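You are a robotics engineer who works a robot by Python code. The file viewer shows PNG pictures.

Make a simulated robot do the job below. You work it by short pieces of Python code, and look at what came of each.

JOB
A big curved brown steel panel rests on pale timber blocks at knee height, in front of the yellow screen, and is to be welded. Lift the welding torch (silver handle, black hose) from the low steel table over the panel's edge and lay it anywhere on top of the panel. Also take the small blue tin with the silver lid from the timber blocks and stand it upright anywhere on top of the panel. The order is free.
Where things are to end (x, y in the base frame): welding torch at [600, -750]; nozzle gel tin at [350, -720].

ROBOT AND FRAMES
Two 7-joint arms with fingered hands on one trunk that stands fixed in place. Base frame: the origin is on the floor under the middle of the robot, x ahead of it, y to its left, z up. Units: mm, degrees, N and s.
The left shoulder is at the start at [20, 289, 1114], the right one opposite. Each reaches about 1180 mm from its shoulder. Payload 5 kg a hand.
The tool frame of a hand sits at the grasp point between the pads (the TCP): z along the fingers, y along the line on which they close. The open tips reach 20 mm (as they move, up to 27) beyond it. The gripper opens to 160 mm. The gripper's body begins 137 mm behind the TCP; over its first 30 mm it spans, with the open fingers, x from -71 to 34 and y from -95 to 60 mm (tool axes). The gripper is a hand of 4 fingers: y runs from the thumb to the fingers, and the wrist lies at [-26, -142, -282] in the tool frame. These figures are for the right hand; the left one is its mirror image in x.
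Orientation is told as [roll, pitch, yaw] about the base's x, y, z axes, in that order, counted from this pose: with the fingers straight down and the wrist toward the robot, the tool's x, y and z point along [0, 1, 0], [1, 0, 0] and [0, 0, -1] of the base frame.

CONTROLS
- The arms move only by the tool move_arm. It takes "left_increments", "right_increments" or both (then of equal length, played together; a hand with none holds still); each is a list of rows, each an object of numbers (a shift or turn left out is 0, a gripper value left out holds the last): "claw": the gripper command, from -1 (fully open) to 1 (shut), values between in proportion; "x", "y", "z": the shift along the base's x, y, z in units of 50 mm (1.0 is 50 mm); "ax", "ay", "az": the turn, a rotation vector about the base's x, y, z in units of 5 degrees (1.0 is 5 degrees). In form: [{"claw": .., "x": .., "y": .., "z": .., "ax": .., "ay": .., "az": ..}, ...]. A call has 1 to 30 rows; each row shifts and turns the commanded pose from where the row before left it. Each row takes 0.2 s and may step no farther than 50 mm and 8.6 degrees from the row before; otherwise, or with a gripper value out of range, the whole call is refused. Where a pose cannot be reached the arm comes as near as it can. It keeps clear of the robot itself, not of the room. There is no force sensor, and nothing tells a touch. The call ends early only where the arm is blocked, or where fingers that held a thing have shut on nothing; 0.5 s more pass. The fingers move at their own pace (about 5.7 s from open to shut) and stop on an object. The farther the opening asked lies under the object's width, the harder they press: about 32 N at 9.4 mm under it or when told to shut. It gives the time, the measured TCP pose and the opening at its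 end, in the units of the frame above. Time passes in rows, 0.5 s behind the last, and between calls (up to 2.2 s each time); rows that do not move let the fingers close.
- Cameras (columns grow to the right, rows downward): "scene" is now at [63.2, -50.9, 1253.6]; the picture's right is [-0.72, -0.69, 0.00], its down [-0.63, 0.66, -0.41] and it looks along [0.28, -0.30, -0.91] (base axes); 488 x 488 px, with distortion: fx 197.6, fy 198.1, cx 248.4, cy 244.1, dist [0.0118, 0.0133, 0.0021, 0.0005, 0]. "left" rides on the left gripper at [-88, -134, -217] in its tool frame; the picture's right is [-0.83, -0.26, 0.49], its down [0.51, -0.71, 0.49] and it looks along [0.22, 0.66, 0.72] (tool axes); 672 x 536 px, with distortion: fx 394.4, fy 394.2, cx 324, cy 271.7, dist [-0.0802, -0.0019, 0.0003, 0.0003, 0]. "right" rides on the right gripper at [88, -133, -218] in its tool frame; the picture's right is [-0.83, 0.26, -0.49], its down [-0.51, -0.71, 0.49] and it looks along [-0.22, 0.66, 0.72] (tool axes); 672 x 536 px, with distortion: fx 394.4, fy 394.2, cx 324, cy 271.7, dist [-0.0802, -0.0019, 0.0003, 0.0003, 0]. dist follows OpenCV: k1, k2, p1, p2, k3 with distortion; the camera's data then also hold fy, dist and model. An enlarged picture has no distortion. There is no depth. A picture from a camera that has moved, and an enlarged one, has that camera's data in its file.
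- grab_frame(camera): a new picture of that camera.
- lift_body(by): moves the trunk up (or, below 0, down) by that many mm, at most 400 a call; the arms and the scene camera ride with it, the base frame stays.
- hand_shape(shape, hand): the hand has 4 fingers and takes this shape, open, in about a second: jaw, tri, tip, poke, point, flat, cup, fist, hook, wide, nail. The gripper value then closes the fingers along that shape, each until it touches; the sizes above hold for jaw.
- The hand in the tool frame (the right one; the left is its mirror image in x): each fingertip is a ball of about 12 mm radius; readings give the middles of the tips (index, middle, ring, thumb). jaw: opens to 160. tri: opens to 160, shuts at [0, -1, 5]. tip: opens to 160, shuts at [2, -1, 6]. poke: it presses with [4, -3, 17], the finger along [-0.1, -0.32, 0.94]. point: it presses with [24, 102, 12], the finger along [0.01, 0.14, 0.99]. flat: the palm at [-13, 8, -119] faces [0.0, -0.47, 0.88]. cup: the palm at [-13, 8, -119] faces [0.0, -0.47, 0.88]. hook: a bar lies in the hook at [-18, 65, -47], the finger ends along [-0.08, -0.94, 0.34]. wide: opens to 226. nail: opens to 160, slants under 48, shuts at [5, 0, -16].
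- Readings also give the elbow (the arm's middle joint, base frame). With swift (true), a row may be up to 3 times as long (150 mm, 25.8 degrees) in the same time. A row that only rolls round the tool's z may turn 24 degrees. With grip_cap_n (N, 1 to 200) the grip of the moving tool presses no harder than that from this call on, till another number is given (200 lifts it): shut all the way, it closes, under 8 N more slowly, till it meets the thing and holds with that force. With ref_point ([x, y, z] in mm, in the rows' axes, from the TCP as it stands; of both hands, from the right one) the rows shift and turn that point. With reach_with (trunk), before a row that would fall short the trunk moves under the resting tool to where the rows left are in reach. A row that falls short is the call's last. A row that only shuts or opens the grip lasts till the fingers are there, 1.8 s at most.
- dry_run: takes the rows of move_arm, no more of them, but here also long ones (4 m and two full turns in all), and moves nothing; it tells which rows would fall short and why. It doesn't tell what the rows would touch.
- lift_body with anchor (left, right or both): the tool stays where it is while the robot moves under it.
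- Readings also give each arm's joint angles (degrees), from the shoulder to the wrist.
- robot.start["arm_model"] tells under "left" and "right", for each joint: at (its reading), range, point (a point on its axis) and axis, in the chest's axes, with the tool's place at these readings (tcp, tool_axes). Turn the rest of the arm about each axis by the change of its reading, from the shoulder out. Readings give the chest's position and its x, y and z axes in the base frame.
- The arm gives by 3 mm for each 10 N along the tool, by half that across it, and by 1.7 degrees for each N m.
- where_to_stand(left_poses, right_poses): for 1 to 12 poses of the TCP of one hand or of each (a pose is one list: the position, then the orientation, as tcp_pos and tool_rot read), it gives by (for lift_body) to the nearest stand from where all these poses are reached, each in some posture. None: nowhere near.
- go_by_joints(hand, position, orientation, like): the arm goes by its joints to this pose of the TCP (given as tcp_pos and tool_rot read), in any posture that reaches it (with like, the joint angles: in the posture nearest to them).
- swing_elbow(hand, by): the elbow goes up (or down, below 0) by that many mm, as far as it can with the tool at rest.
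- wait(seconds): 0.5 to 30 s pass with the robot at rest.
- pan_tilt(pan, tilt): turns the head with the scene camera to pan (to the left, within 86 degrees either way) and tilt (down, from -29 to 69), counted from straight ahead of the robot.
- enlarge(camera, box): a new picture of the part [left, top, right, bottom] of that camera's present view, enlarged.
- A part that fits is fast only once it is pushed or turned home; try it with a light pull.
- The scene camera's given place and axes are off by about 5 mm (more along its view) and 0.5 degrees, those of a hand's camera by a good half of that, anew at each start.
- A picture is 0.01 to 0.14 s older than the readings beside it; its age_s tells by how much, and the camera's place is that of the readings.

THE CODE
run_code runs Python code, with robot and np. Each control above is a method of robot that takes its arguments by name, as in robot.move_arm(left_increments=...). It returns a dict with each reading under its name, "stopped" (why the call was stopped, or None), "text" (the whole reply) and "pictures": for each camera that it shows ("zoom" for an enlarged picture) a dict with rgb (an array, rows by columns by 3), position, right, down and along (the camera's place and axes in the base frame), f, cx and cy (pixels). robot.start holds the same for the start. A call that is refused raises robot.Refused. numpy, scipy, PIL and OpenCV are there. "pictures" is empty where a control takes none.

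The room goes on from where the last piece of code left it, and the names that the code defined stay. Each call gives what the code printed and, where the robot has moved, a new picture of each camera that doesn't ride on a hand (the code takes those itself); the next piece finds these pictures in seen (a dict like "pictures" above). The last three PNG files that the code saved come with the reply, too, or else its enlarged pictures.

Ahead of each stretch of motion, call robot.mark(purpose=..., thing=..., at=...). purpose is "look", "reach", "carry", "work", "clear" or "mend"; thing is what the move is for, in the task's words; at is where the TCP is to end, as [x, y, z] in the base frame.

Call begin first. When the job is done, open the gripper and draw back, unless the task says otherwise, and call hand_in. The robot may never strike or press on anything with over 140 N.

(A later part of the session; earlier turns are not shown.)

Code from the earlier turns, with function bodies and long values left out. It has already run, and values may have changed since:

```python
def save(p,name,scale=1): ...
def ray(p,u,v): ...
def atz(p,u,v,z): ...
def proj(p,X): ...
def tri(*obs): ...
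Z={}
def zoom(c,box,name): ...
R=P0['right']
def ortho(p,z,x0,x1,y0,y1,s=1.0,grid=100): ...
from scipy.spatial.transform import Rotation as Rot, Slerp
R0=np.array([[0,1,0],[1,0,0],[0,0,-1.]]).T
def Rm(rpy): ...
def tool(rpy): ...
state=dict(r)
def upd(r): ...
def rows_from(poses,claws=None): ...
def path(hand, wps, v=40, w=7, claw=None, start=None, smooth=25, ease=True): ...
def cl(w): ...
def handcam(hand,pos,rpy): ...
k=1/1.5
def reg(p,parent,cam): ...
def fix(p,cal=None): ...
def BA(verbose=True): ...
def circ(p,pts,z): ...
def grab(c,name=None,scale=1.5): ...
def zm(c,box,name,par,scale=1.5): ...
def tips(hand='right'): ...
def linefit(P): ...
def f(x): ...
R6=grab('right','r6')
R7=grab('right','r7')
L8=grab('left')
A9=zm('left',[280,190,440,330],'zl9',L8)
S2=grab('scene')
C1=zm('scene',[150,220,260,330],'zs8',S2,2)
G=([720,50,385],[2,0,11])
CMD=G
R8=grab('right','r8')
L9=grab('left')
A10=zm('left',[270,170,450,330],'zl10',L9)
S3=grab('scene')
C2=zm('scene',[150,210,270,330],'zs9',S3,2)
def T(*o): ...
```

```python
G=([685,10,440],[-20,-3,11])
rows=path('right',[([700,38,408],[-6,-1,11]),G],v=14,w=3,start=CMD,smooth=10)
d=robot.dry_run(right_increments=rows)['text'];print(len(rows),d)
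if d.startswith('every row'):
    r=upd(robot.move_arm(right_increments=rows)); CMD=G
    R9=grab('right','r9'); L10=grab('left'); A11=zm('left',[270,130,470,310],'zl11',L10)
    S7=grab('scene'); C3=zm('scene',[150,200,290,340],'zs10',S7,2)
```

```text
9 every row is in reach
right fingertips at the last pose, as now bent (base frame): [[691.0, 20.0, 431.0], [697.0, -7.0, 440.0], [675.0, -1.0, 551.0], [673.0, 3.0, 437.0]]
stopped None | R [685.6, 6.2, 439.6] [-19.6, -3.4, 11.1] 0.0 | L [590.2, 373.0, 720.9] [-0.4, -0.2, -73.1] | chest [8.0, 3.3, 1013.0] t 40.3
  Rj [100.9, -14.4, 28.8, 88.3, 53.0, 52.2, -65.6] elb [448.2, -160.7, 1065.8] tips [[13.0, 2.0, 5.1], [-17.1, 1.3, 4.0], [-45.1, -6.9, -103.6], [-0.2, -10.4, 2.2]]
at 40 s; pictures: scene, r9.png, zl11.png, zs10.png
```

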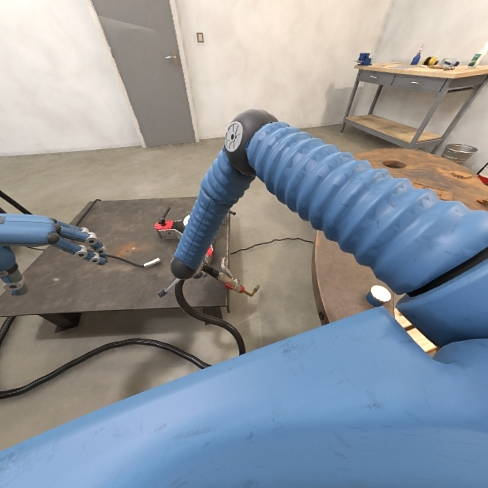

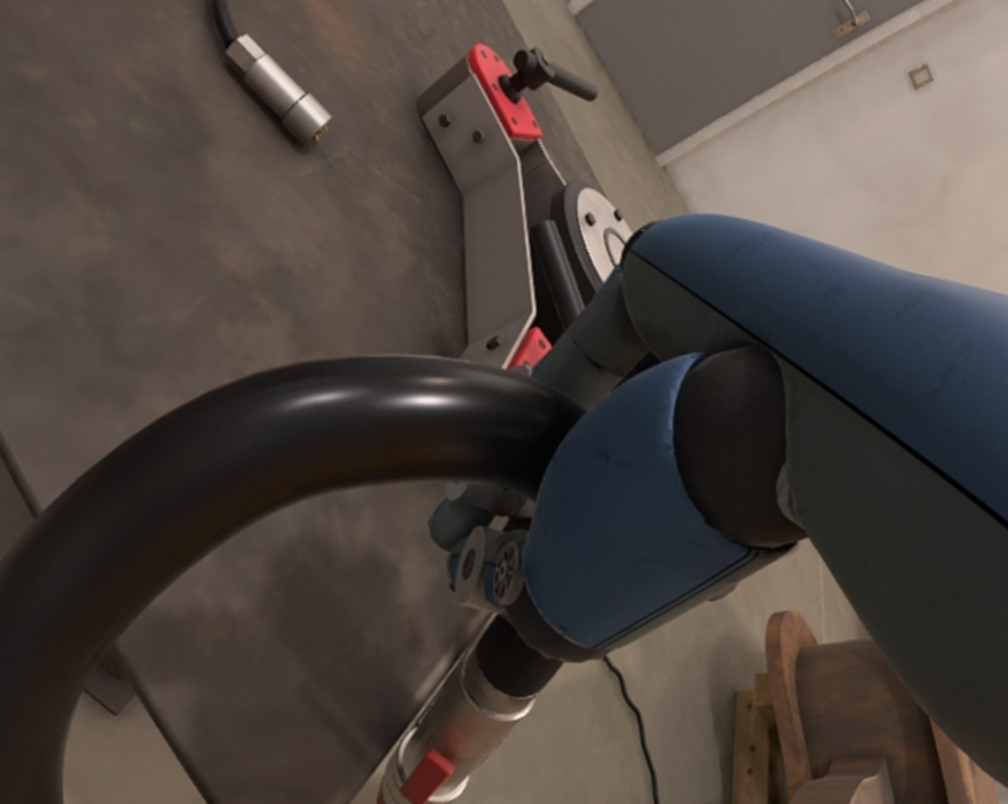

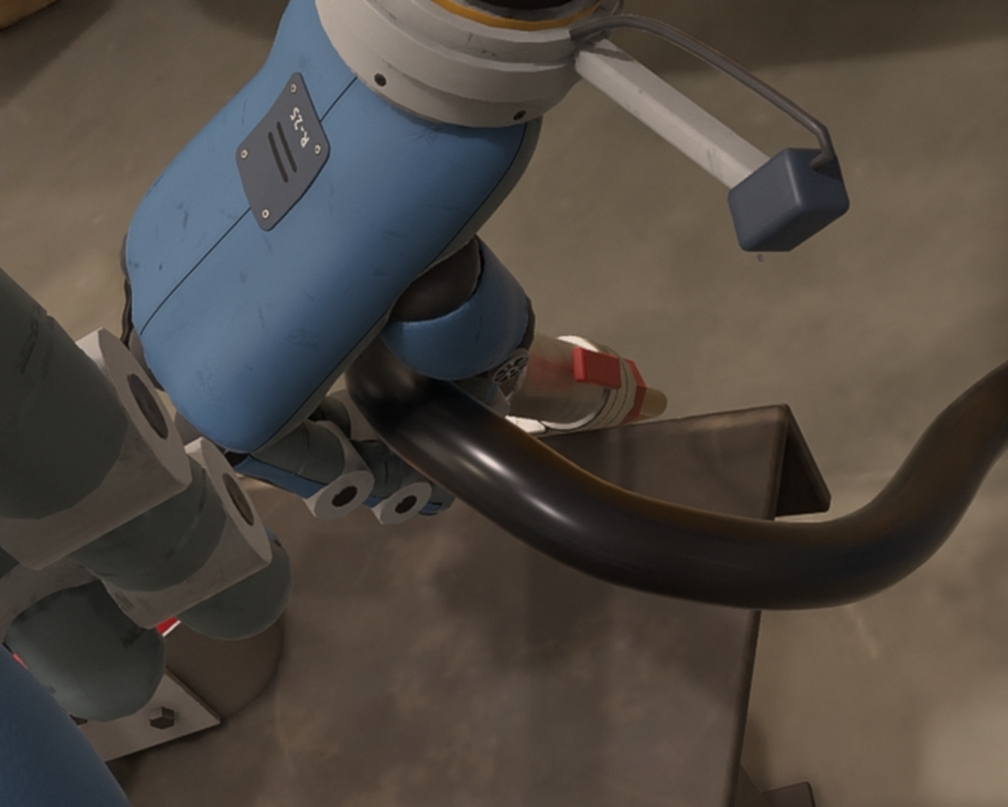

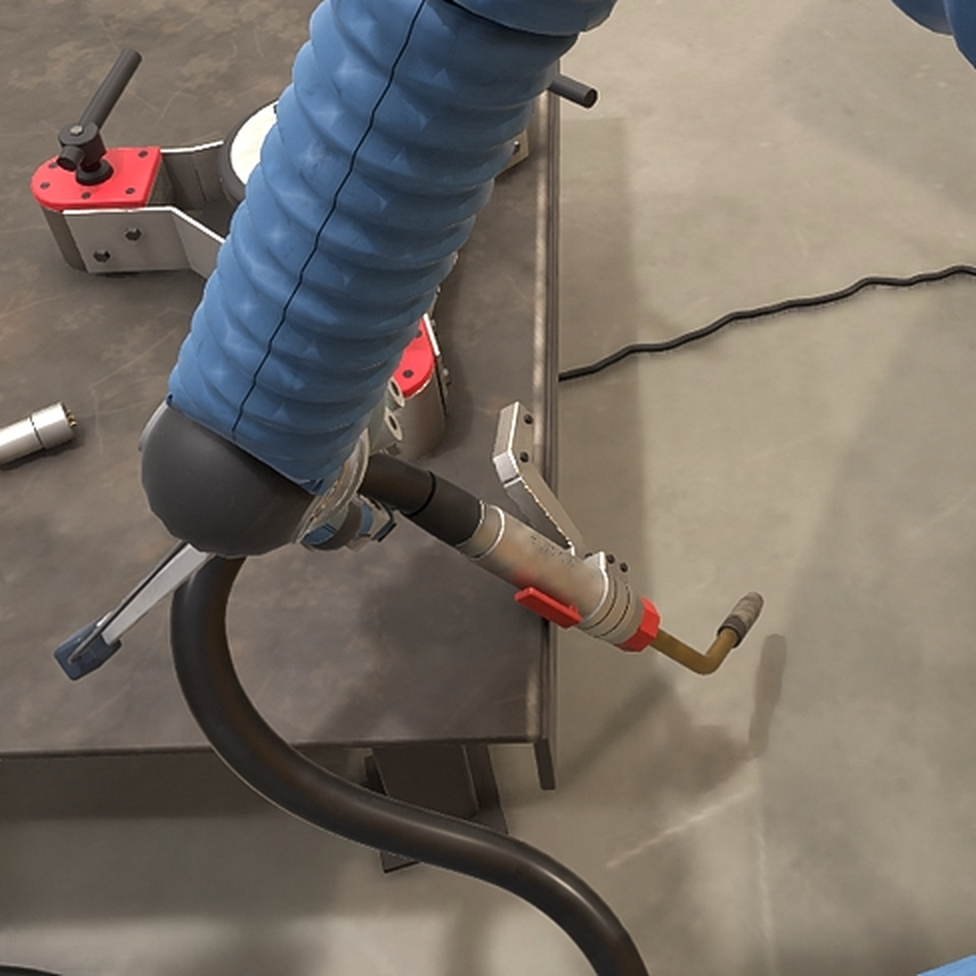

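```python
print('trigger rear',T((C3,521/2,596/2),(R9,443*k,760*k),(A11,580*k,365*k)))
print('trigger front',T((C3,577/2,617/2),(R9,415*k,795*k),(A11,617*k,373*k)))
print('sleeve front',T((C3,470/2,521/2),(R9,512*k,662*k)))
print('bend',T((C3,707/2,666/2),(A11,655*k,403*k)))
print('root',T((C3,653/2,634/2),(A11,622*k,393*k)))
print('rings',T((C3,600/2,600/2),(R9,430*k,768*k),(A11,580*k,382*k)))
S8=grab('scene'); C4=zm('scene',[150,200,290,340],'zs11',S8,2); R10=grab('right','r10'); L11=grab('left','l11')
```

```text
trigger rear (array([639.3, -81.5, 362.3]), [1.2, 0.6, 1.1])
trigger front (array([ 638.4, -118.5,  311.1]), [2.5, 1.8, 1.6])
sleeve front (array([677.4, -58.5, 408.4]), [0.2, 0.2])
bend (array([ 655.6, -227.1,  161.2]), [0.5, 0.5])
root (array([ 657.8, -181.6,  229. ]), [0.6, 0.6])
rings (array([ 664.6, -142. ,  287.5]), [0.6, 2.7, 2.4])
at 40 s; pictures: zs11.png, r10.png, l11.png
```

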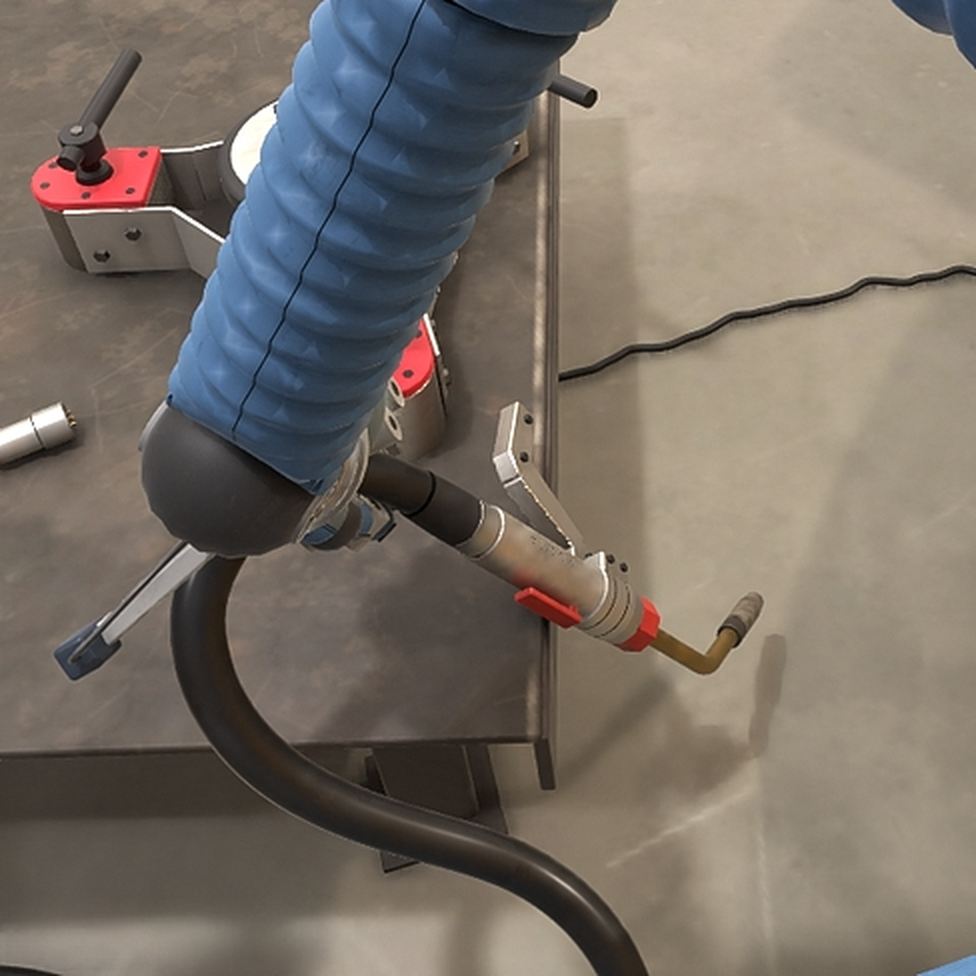

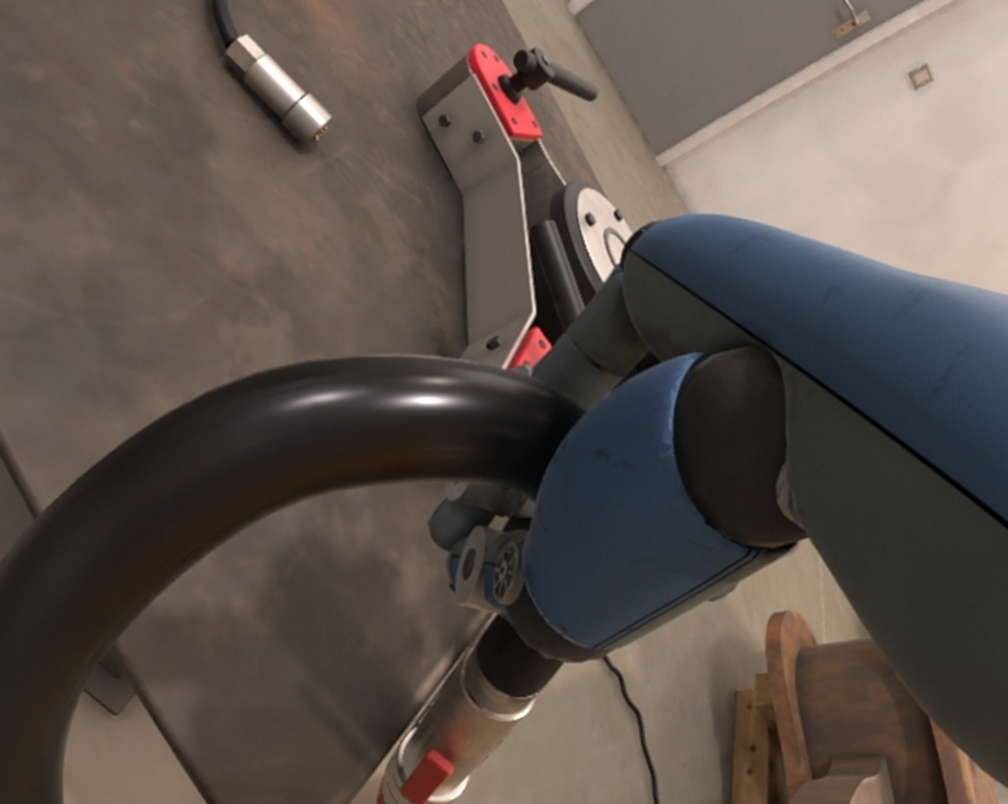

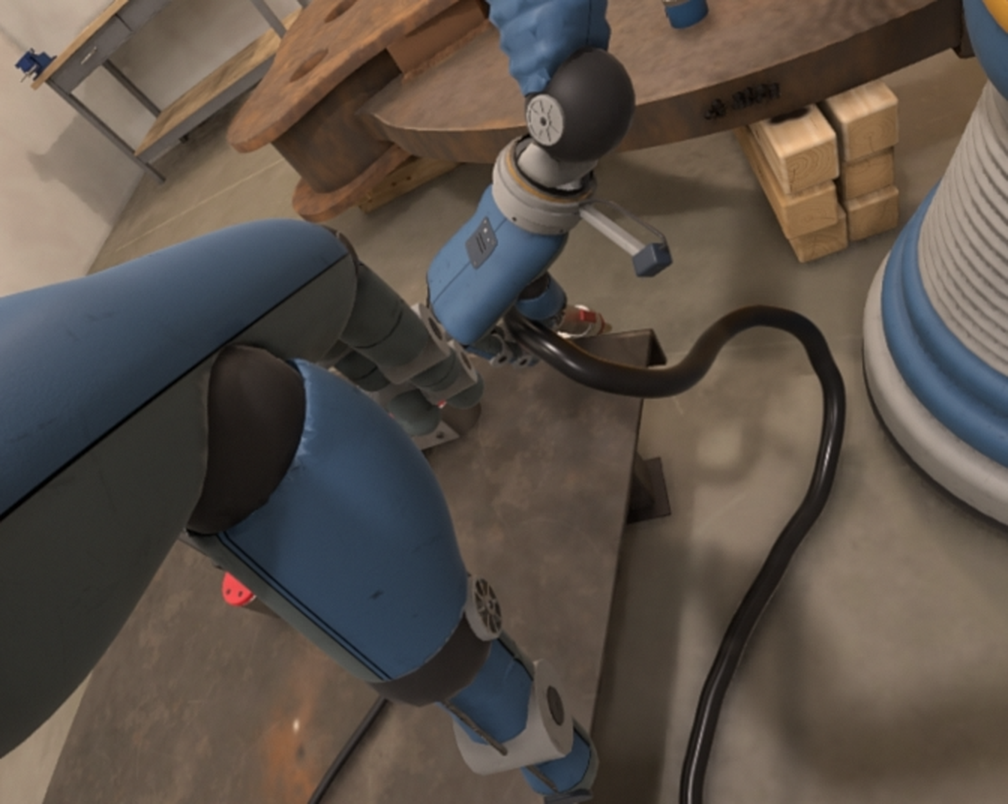

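```python
robot.mark(purpose="mend",thing="welding torch",at=[680,213,328])
G=([683,112,392],[-9,-1,11])
rows=path('right',[([685,56,422],[-15,-2,11]),G],v=10,w=3,start=CMD,smooth=10)
d=robot.dry_run(right_increments=rows+path('right',[([680,230,328],[0,0,11])],start=G))['text'];print(len(rows),d)
if d.startswith('every row'):
    r=upd(robot.move_arm(right_increments=rows)); CMD=G
    R11=grab('right','r11'); L12=grab('left'); A12=zm('left',[270,150,490,350],'zl12',L12)
    S9=grab('scene'); C5=zm('scene',[140,200,280,340],'zs12',S9,2)
```

```text
13 every row is in reach
right fingertips at the last pose, as now bent (base frame): [[681.0, 242.0, 322.0], [686.0, 212.0, 322.0], [683.0, 183.0, 431.0], [671.0, 226.0, 325.0]]
stopped None | R [686.1, 104.7, 388.8] [-9.2, -1.4, 10.7] 0.0 | L [590.2, 373.0, 720.8] [-0.4, -0.2, -73.1] | chest [7.9, 3.4, 1012.7] t 43.5
  Rj [89.3, -12.7, 37.7, 75.2, 50.6, 49.2, -71.4] elb [452.6, -168.6, 982.3] tips [[13.0, 2.0, 5.1], [-17.0, 0.1, 3.4], [-45.1, -6.9, -103.6], [-0.9, -11.3, 2.8]]
at 43 s; pictures: scene, r11.png, zl12.png, zs12.png
```

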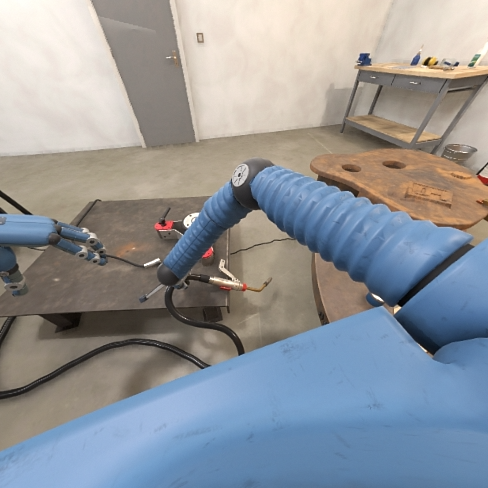

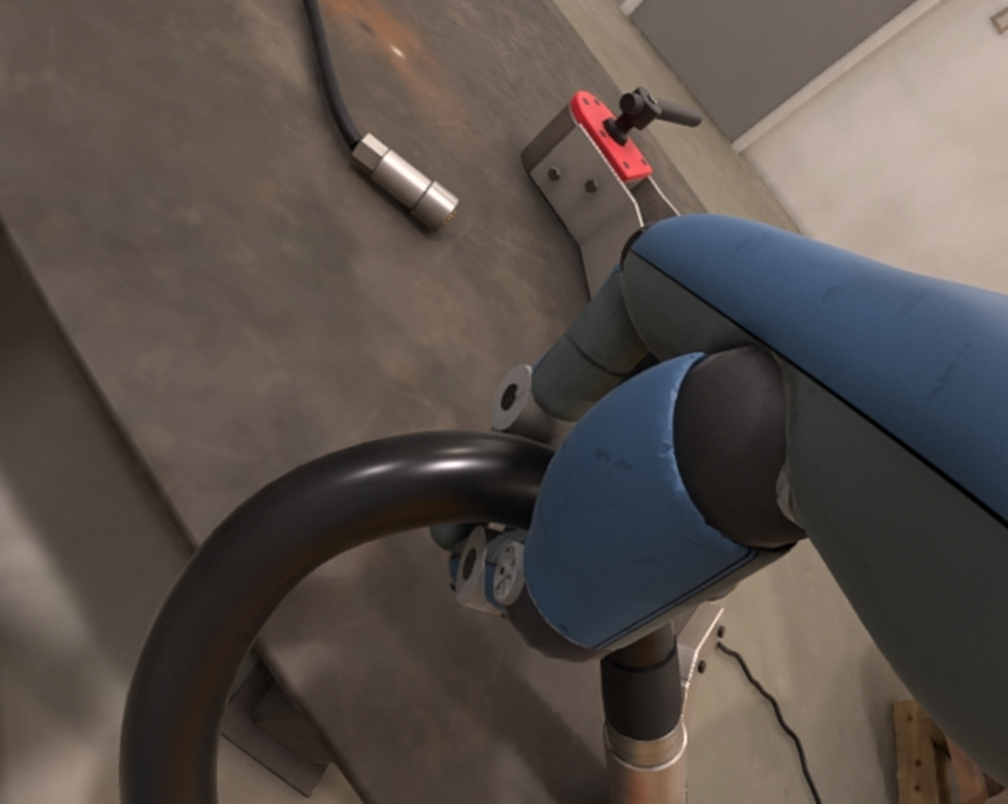

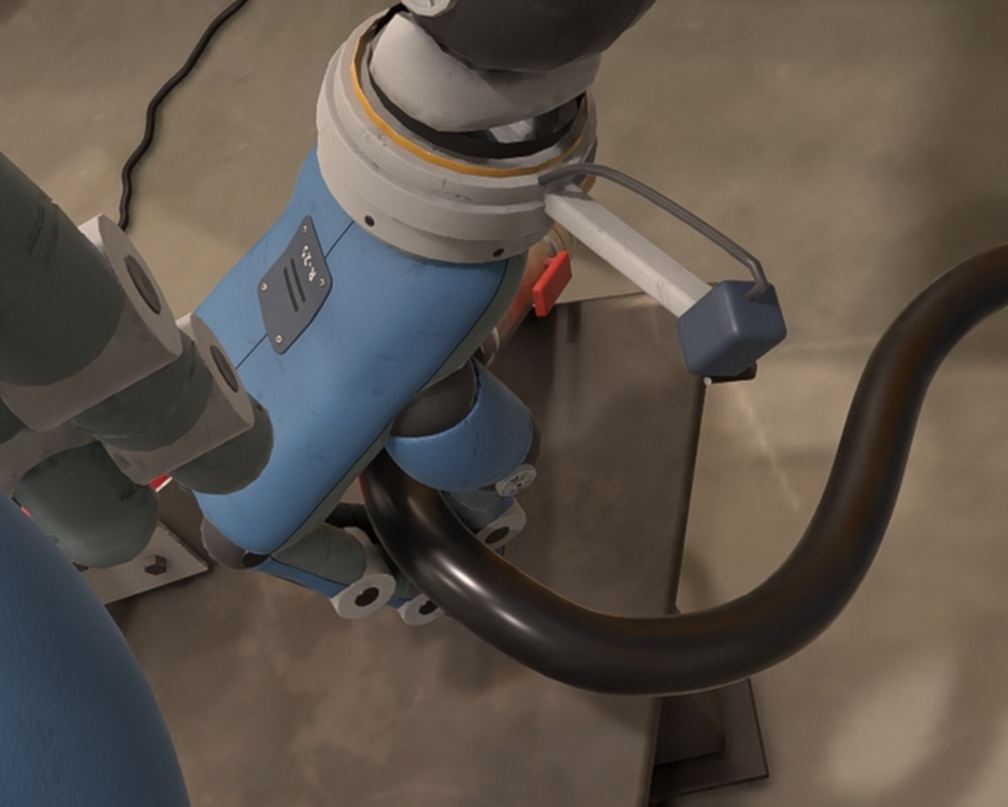

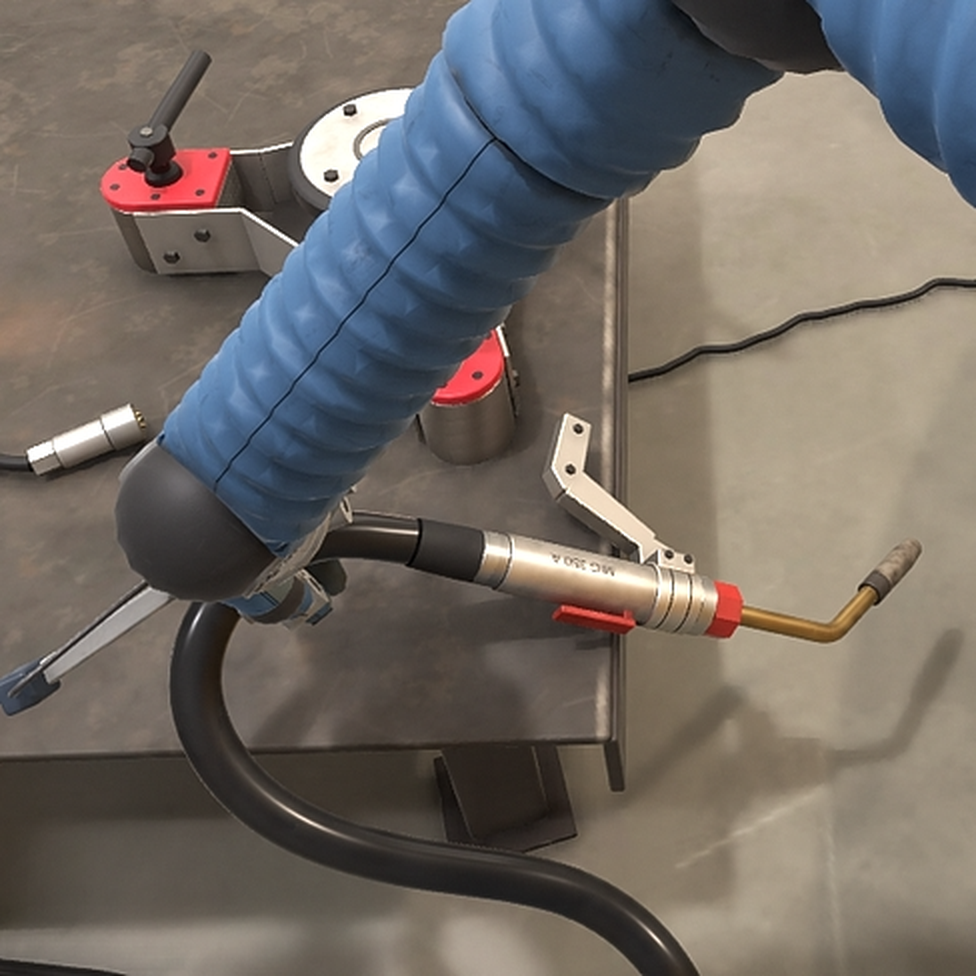

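```python
C6=zm('scene',[205,255,255,305],'zs13',S9,2)
A13=zm('left',[360,175,440,245],'zl13',L12)
tr=T((C5,557/2,612/2),(A12,541*k,303*k)); tf=T((C5,632/2,624/2),(A12,564*k,264*k)); sf=T((C5,480/2,557/2),(R11,645*k,715*k)); se=T((C5,415/2,543/2),(R11,639*k,650*k))
print(tr,tf,sf,se)
d=sf[0]-se[0]; print(d/np.linalg.norm(d), (tf[0]-tr[0])/np.linalg.norm(tf[0]-tr[0]))
def ondist(p,u,v,X,dist):
    o,r_=ray(fix(p),u,v); b=(X-o)@r_; h=dist**2-(np.linalg.norm(X-o)**2-b*b); h=np.sqrt(max(h,0)); return (o+r_*(b-h)).round(),(o+r_*(b+h)).round()
print('bend',ondist(C5,830/2,632/2,sf[0],309))
print('edge',[atz(fix(C5),u/2,v/2,299).round() for u,v in[(618,738),(620,640),(622,450),(622,250)]])
save(Z['zl3'],'zl3b.png',1.5)
```

```text
(array([642.8, -56.9, 348.2]), [0.0, 0.0]) (array([ 636.8, -107.9,  315.9]), [0.2, 0.2]) (array([680., -14., 383.]), [0.4, 0.4]) (array([685.4,  25.7, 409.2]), [1.0, 1.0])
[-0.11280175 -0.82930173 -0.54729736] [-0.09890317 -0.84067698 -0.53242875]
bend (array([ 469., -191.,  524.]), array([ 644., -269.,  212.]))
edge [array([562., -77., 299.]), array([637., -98., 299.]), array([ 810., -143.,  299.]), array([1045., -203.,  299.])]
at 43 s; pictures: zs13.png, zl13.png, zl3b.png
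```

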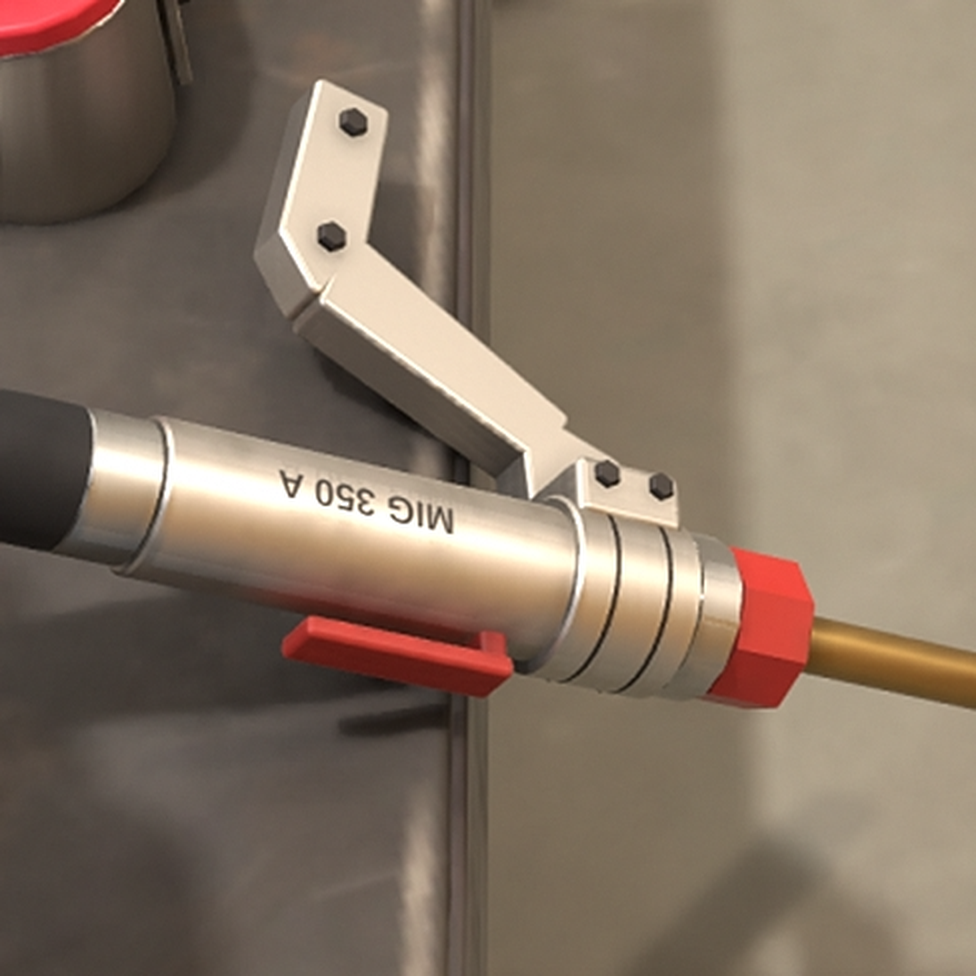

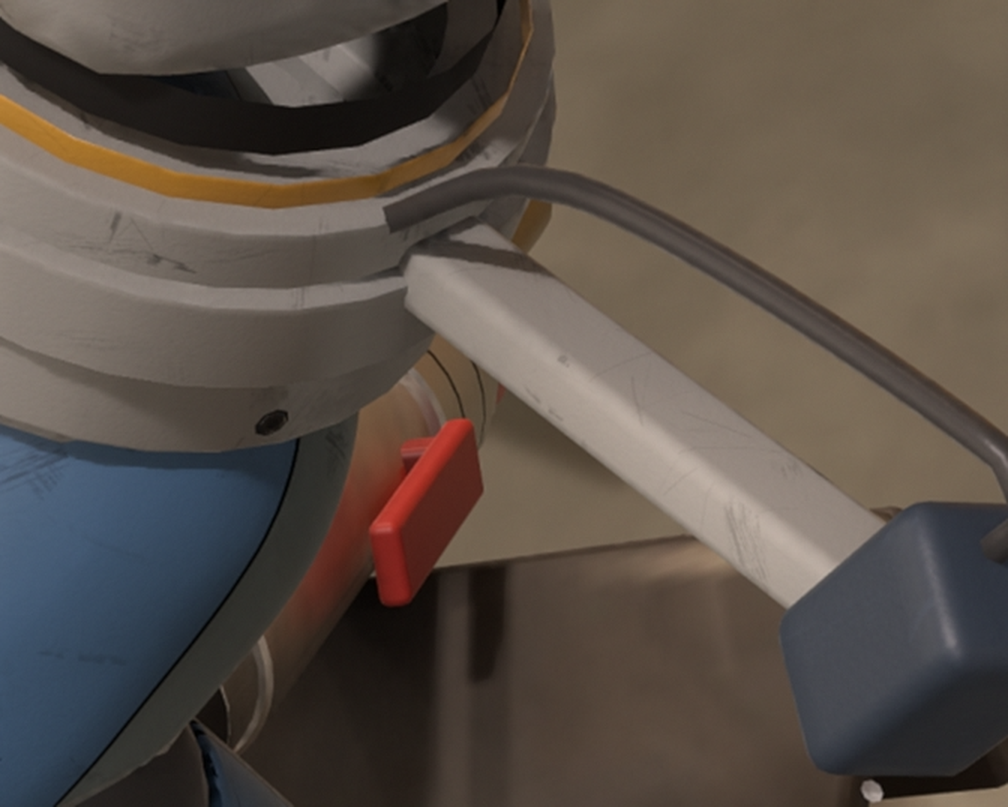

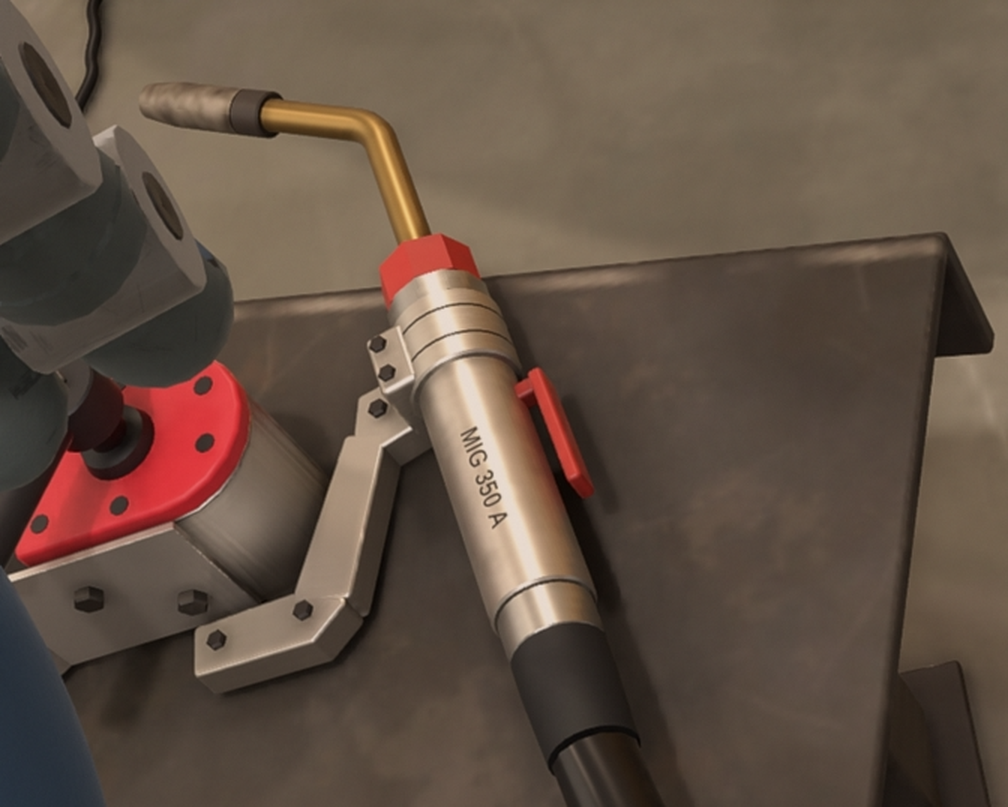

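```python
def tcp_from_cam(p):
    B=np.array([p['right'],p['down'],p['along']]).T; B0=np.array([R['right'],R['down'],R['along']]).T
    Tm=B@np.linalg.inv(B0)@tool([0,0,0]); off=tool([0,0,0]).T@(R['position']-np.array(robot.start['right_tcp_pos']))
    return (p['position']-Tm@off).round(1),Rot.from_matrix(Tm@R0.T).as_euler('xyz',degrees=True).round(1)
for n,p in [('R6',R6),('R7',R7),('R8',R8),('R9',R9),('R10',R10),('R11',R11),('now',grab('right','r12'))]: print(n,tcp_from_cam(p))
print(robot.dry_run(right_increments=[dict(x=0.0)])['text']); print(tips().round(1))
```

```text
R6 (array([733. ,  40.6, 421.7]), array([-0.3, -0.1, 11.8]))
R7 (array([736. ,  45. , 322.4]), array([ 2.1,  0. , 10.5]))
R8 (array([720. ,  48.6, 386. ]), array([ 1.8,  0.1, 10.8]))
R9 (array([684.6,   8. , 440.5]), array([-19.6,  -3.3,  11.1]))
R10 (array([684.6,   8. , 440.5]), array([-19.6,  -3.3,  11.1]))
R11 (array([684.8, 105.1, 390.7]), array([-9.2, -1.4, 10.7]))
now (array([684.8, 105.1, 390.7]), array([-9.2, -1.4, 10.7]))
every row is in reach
right fingertips at the last pose, as now bent (base frame): [[684.0, 123.0, 384.0], [688.0, 93.0, 389.0], [681.0, 81.0, 500.0], [674.0, 107.0, 389.0]]
[[686.  116.9 381.7]
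 [689.4  87.7 388.2]
 [681.9  75.5 498.1]
 [675.3 101.3 385.9]]
at 43 s; pictures: scene, r12.png
```

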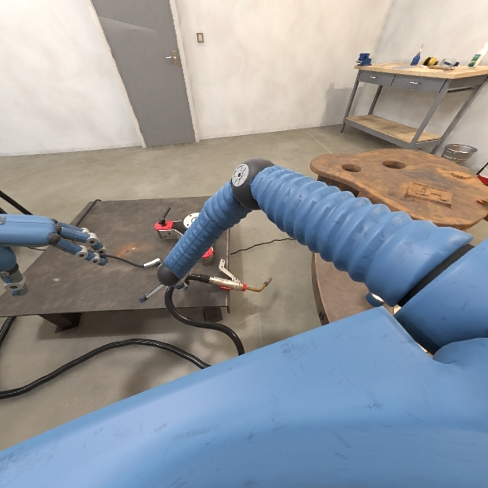

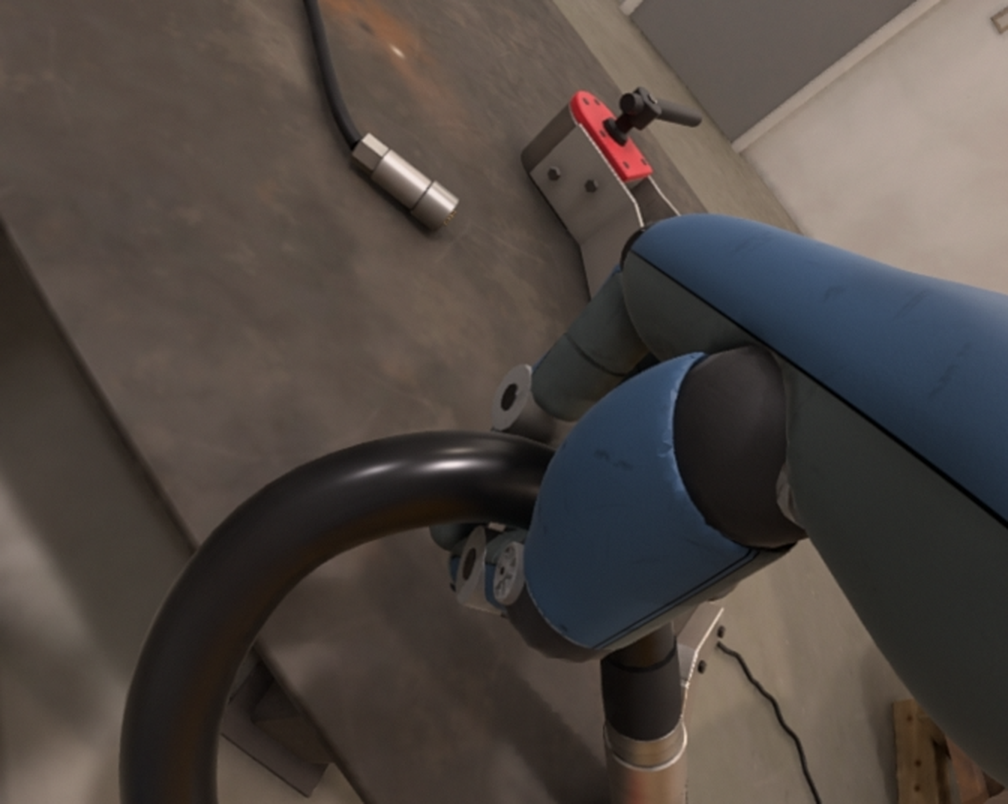

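```python
from scipy.interpolate import splprep,splev
def dense(pts,n=300):
    t,_=splprep(np.array(pts,float).T,s=0,k=min(3,len(pts)-1)); return np.array(splev(np.linspace(0,1,n),t)).T
def match(pa,ptsa,pb,ptsb,zr=(0,700)):
    fa,fb=fix(pa),fix(pb); D=dense(ptsb); rb=[ray(fb,*q) for q in D]; out=[]
    for q in ptsa:
        o,r_=ray(fa,*q); e=[]
        for ob,r2 in rb:
            n=np.cross(r_,r2); e.append((ob-o)@n/np.linalg.norm(n))
        e=np.array(e); idx=np.where(e[:-1]*e[1:]<=0)[0]
        c=[tri((fa,*q),(fb,*D[i]))[0] for i in idx]; out.append([x for x in c if zr[0]<x[2]<zr[1]])
    return out
hR=np.array([(540,485),(495,479),(450,478),(350,497),(270,545),(205,620),(172,720),(170,800)])*k
hA=np.array([(385,460),(395,500),(415,550),(470,608),(550,645),(650,655),(750,635),(820,570),(860,470),(890,370),(950,305)])*k
Tm=tool(state['right_tool_rot'])
for c in match(R11,hR,A12,hA): print([(x.round().tolist(),(Tm.T@(x-state['right_tcp_pos'])).round().tolist()) for x in c])
print('sleeve end in tool',(Tm.T@(se[0]-state['right_tcp_pos'])).round())
A14=zm('left',[310,230,400,300],'zl14',L12); C7=zm('scene',[160,255,210,305],'zs14',S9,2)
```

```text
[([688.0, 118.0, 434.0], [5.0, 6.0, -46.0])]
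[([685.0, 131.0, 423.0], [20.0, 4.0, -38.0])]
[([676.0, 144.0, 416.0], [35.0, -2.0, -33.0])]
[([647.0, 168.0, 406.0], [65.0, -26.0, -28.0])]
[([620.0, 177.0, 396.0], [81.0, -51.0, -22.0])]
[([595.0, 176.0, 381.0], [86.0, -77.0, -8.0])]
[([572.0, 160.0, 354.0], [80.0, -103.0, 20.0])]
[([555.0, 142.0, 338.0], [68.0, -124.0, 38.0])]
sleeve end in tool [-80. -15.  -8.]
at 43 s; pictures: zl14.png, zs14.png
```

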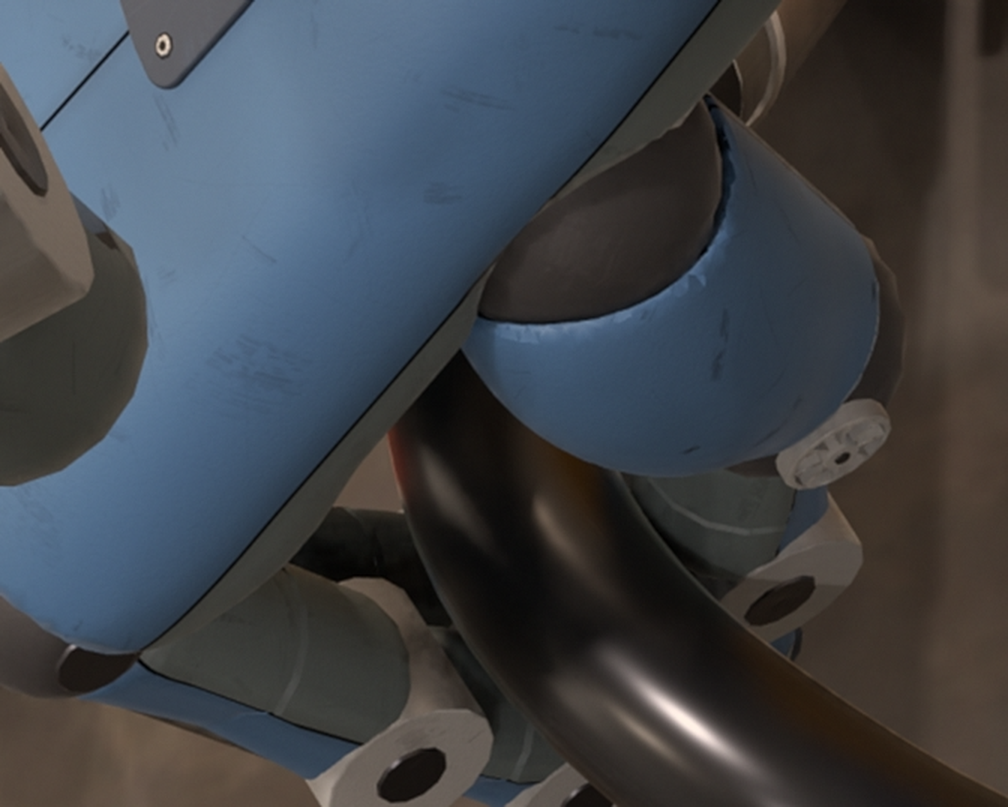

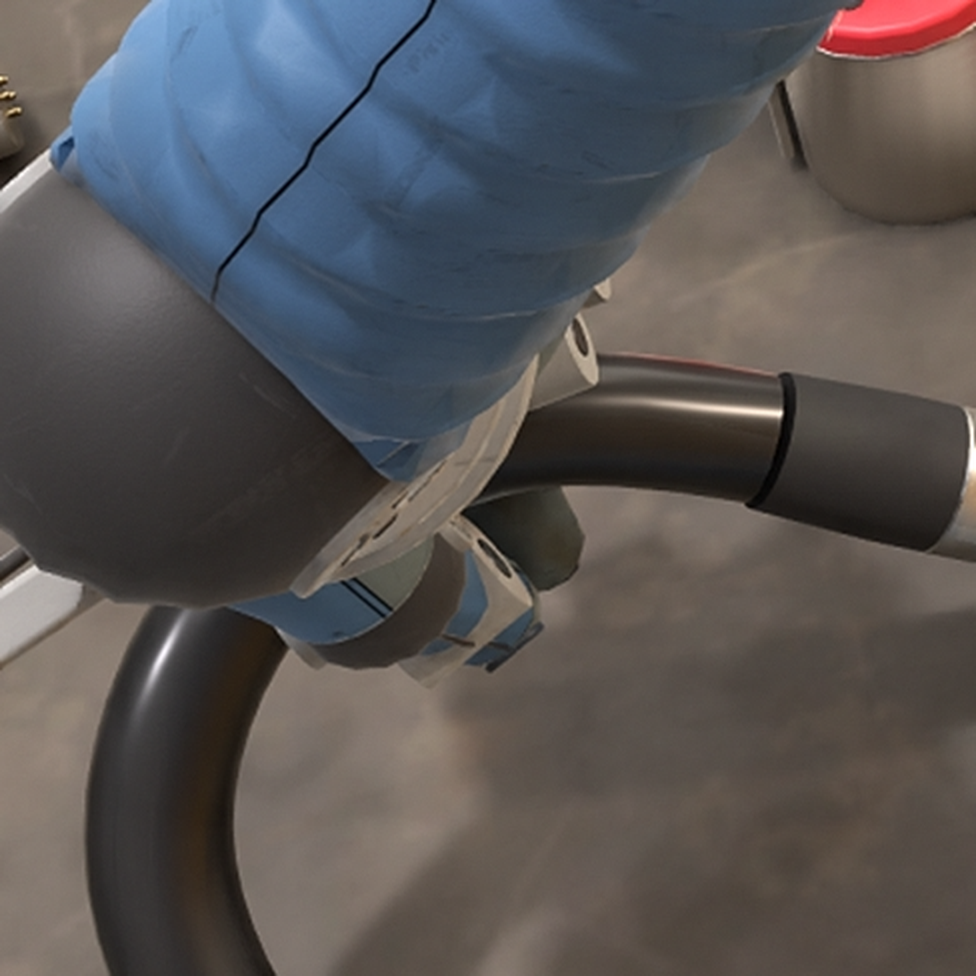

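```python
G=([672,14,572],[-10,-1,11])
rows=path('right',[([681,66,433],[-10,-1,11]),([676,14,474],[-10,-1,11]),([672,-11,508],[-10,-1,11]),G],v=14,w=3,start=CMD,smooth=12)
d=robot.dry_run(right_increments=rows)['text'];print(len(rows),d)
if d.startswith('every row'):
    r=upd(robot.move_arm(right_increments=rows)); CMD=G
    R12=grab('right','r12'); L13=grab('left','l13')
    S10=grab('scene'); C8=zm('scene',[140,190,290,340],'zs15',S10,2)
```

```text
19 every row is in reach
right fingertips at the last pose, as now bent (base frame): [[673.0, 25.0, 563.0], [677.0, -5.0, 570.0], [670.0, -15.0, 681.0], [663.0, 9.0, 569.0]]
stopped None | R [672.8, 11.8, 569.2] [-9.3, -1.4, 11.5] 0.0 | L [588.6, 373.2, 720.9] [-0.4, -0.2, -73.1] | chest [8.9, 2.7, 1012.9] t 47.7
  Rj [111.7, 1.3, 41.7, 102.2, 53.9, 50.7, -72.2] elb [441.2, -276.7, 1157.6] tips [[13.0, 2.0, 5.1], [-16.9, 2.2, 4.9], [-45.1, -6.9, -103.6], [-1.2, -12.1, 1.7]]
at 49 s; pictures: scene, r12.png, l13.png, zs15.png
```

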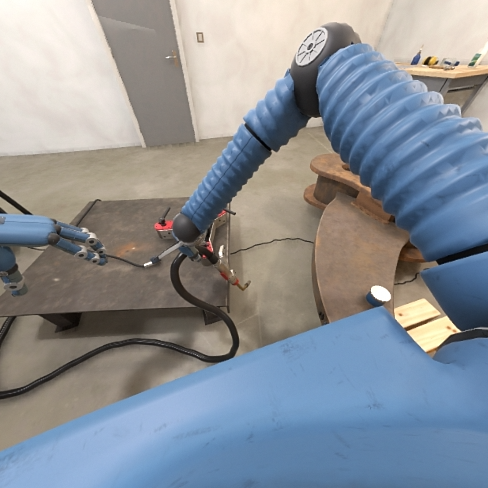

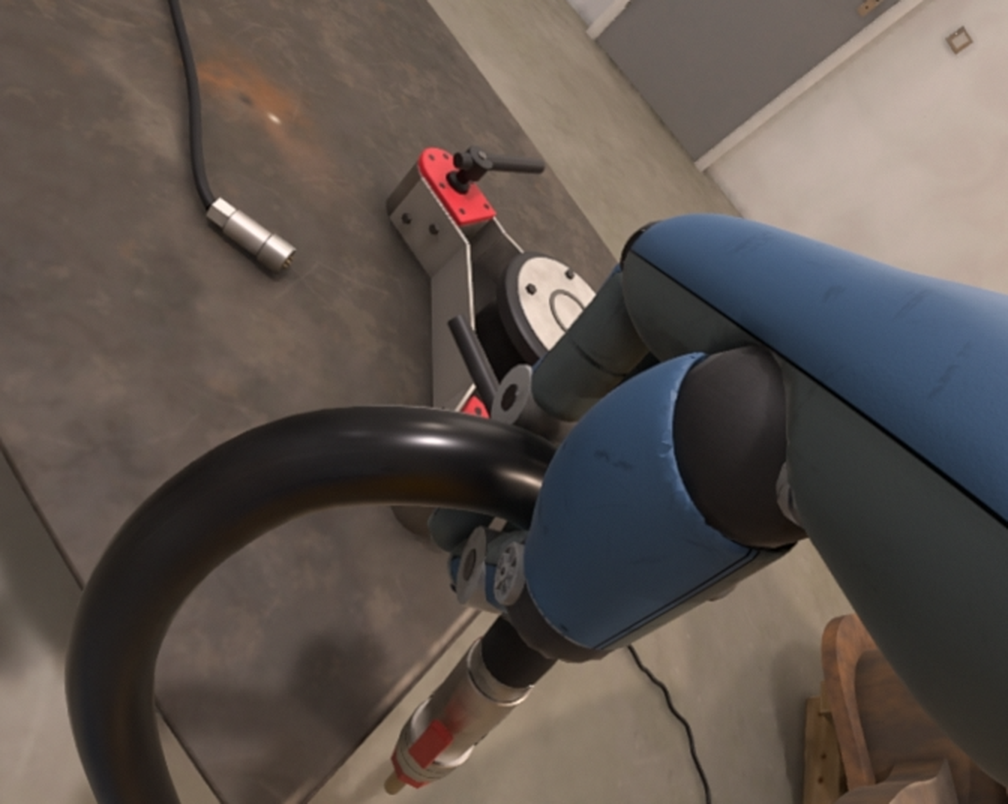

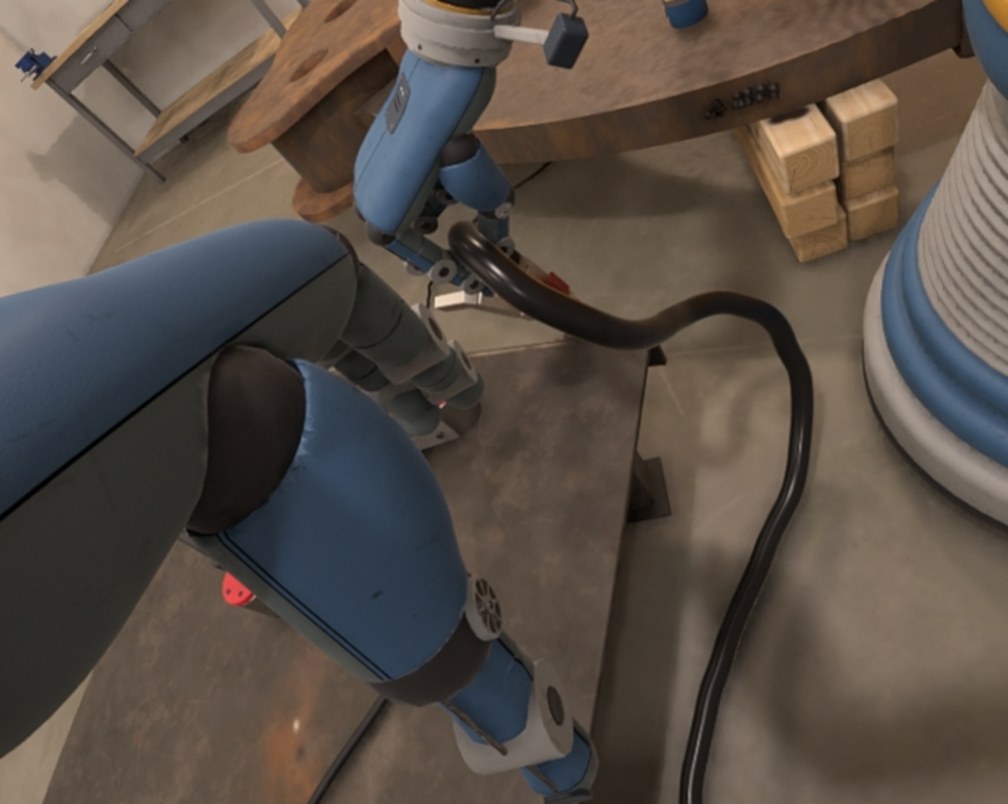

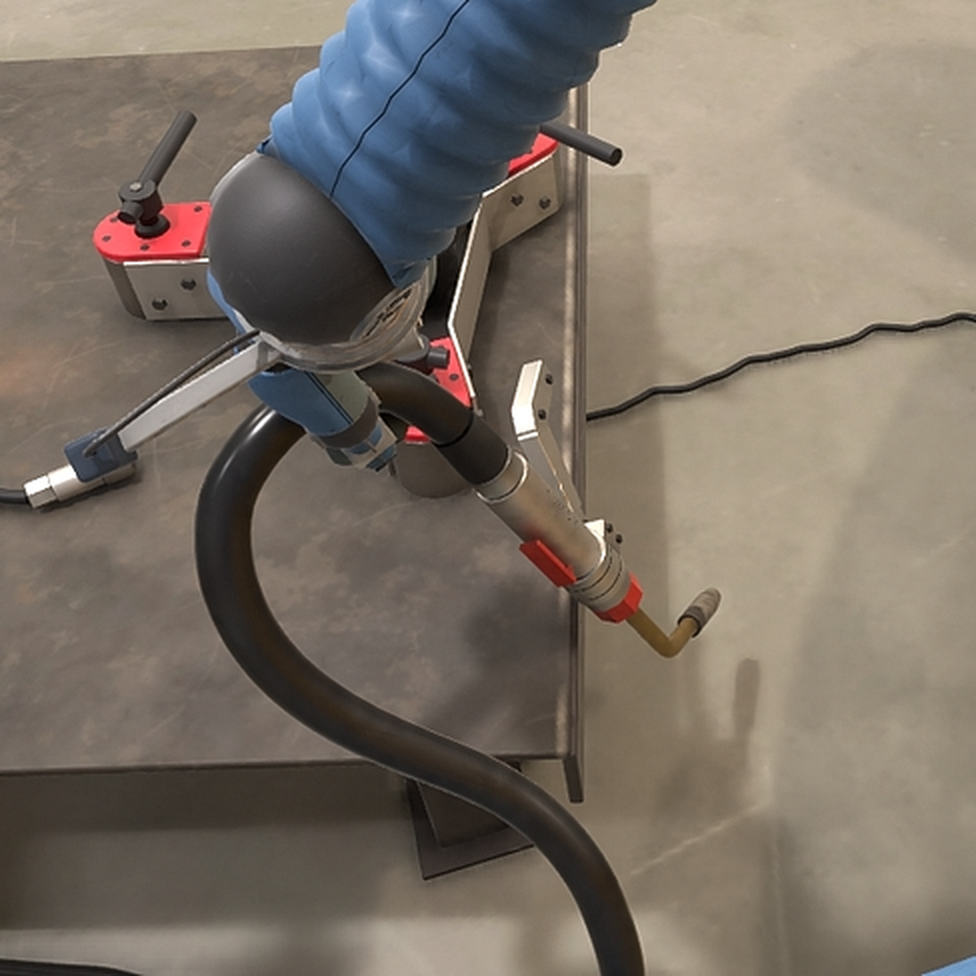

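```python
tr=T((C8,528/2,546/2),(R12,441*k,728*k)); tf=T((C8,569/2,582/2),(R12,416*k,760*k)); sf=T((C8,492/2,467/2),(R12,511*k,660*k)); bd=T((C8,668/2,648/2),(R12,393*k,786*k))
print(tr,tf,sf,bd); d=bd[0]-sf[0]; print(np.linalg.norm(d),d/np.linalg.norm(d)); d/=np.linalg.norm(d)
print('sleeve end',sf[0]-48*d,'nut front',sf[0]+210*d)
print('tip',ondist(C8,711/2,595/2,bd[0],153))
print('b1',ondist(C8,549/2,380/2,sf[0],156),'b2',ondist(C8,542/2,414/2,sf[0],118))
```

```text
(array([650. , -74.9, 445.7]), [0.6, 0.6]) (array([645.9, -99.2, 393.2]), [1.1, 1.1]) (array([677.8, -61.9, 506.2]), [0.6, 0.6]) (array([ 669.8, -179.8,  226.4]), [0.3, 0.3])
303.73088417215655 [-0.02633911 -0.38817258 -0.92121024]
sleeve end [679.0642771  -43.26771631 550.41809141] nut front [ 672.26878771 -143.41624115  312.74585009]
tip (array([ 619., -201.,  369.]), array([ 768., -252.,  134.]))
b1 (array([615., -99., 644.]), array([ 805., -126.,  443.])) b2 (array([624., -94., 606.]), array([ 767., -112.,  448.]))
at 49 s; pictures: none, as the robot has not moved
```

```python
G=([662,172,462],[-4,0,11])
rows=path('right',[([658,24,582],[-10,-1,11]),([657,88,544],[-9,-1,11]),([659,135,503],[-7,-1,11]),G],v=14,w=3,start=CMD,smooth=14)
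d=robot.dry_run(right_increments=rows+path('right',[([668,208,405],[0,0,11]),([678,240,326],[3,0,11])],start=G))['text'];print(len(rows),d)
if d.startswith('every row'):
    r=upd(robot.move_arm(right_increments=rows)); CMD=G
    R13=grab('right','r13'); L14=grab('left','l14')
    S11=grab('scene'); C9=zm('scene',[130,195,280,345],'zs16',S11,2)
```

```text
17 every row is in reach
right fingertips at the last pose, as now bent (base frame): [[679.0, 252.0, 320.0], [685.0, 222.0, 319.0], [683.0, 188.0, 426.0], [668.0, 235.0, 323.0]]
stopped None | R [663.8, 169.4, 460.4] [-4.7, 0.0, 11.2] 0.0 | L [588.5, 373.2, 721.0] [-0.4, -0.2, -73.1] | chest [7.9, 3.5, 1012.4] t 53.5
  Rj [96.2, -14.3, 43.1, 79.4, 57.4, 48.9, -72.6] elb [448.9, -155.0, 1035.0] tips [[13.0, 2.0, 5.1], [-17.1, 0.5, 3.8], [-45.1, -6.9, -103.6], [-0.1, -11.3, 2.3]]
at 54 s; pictures: scene, r13.png, l14.png, zs16.png
```

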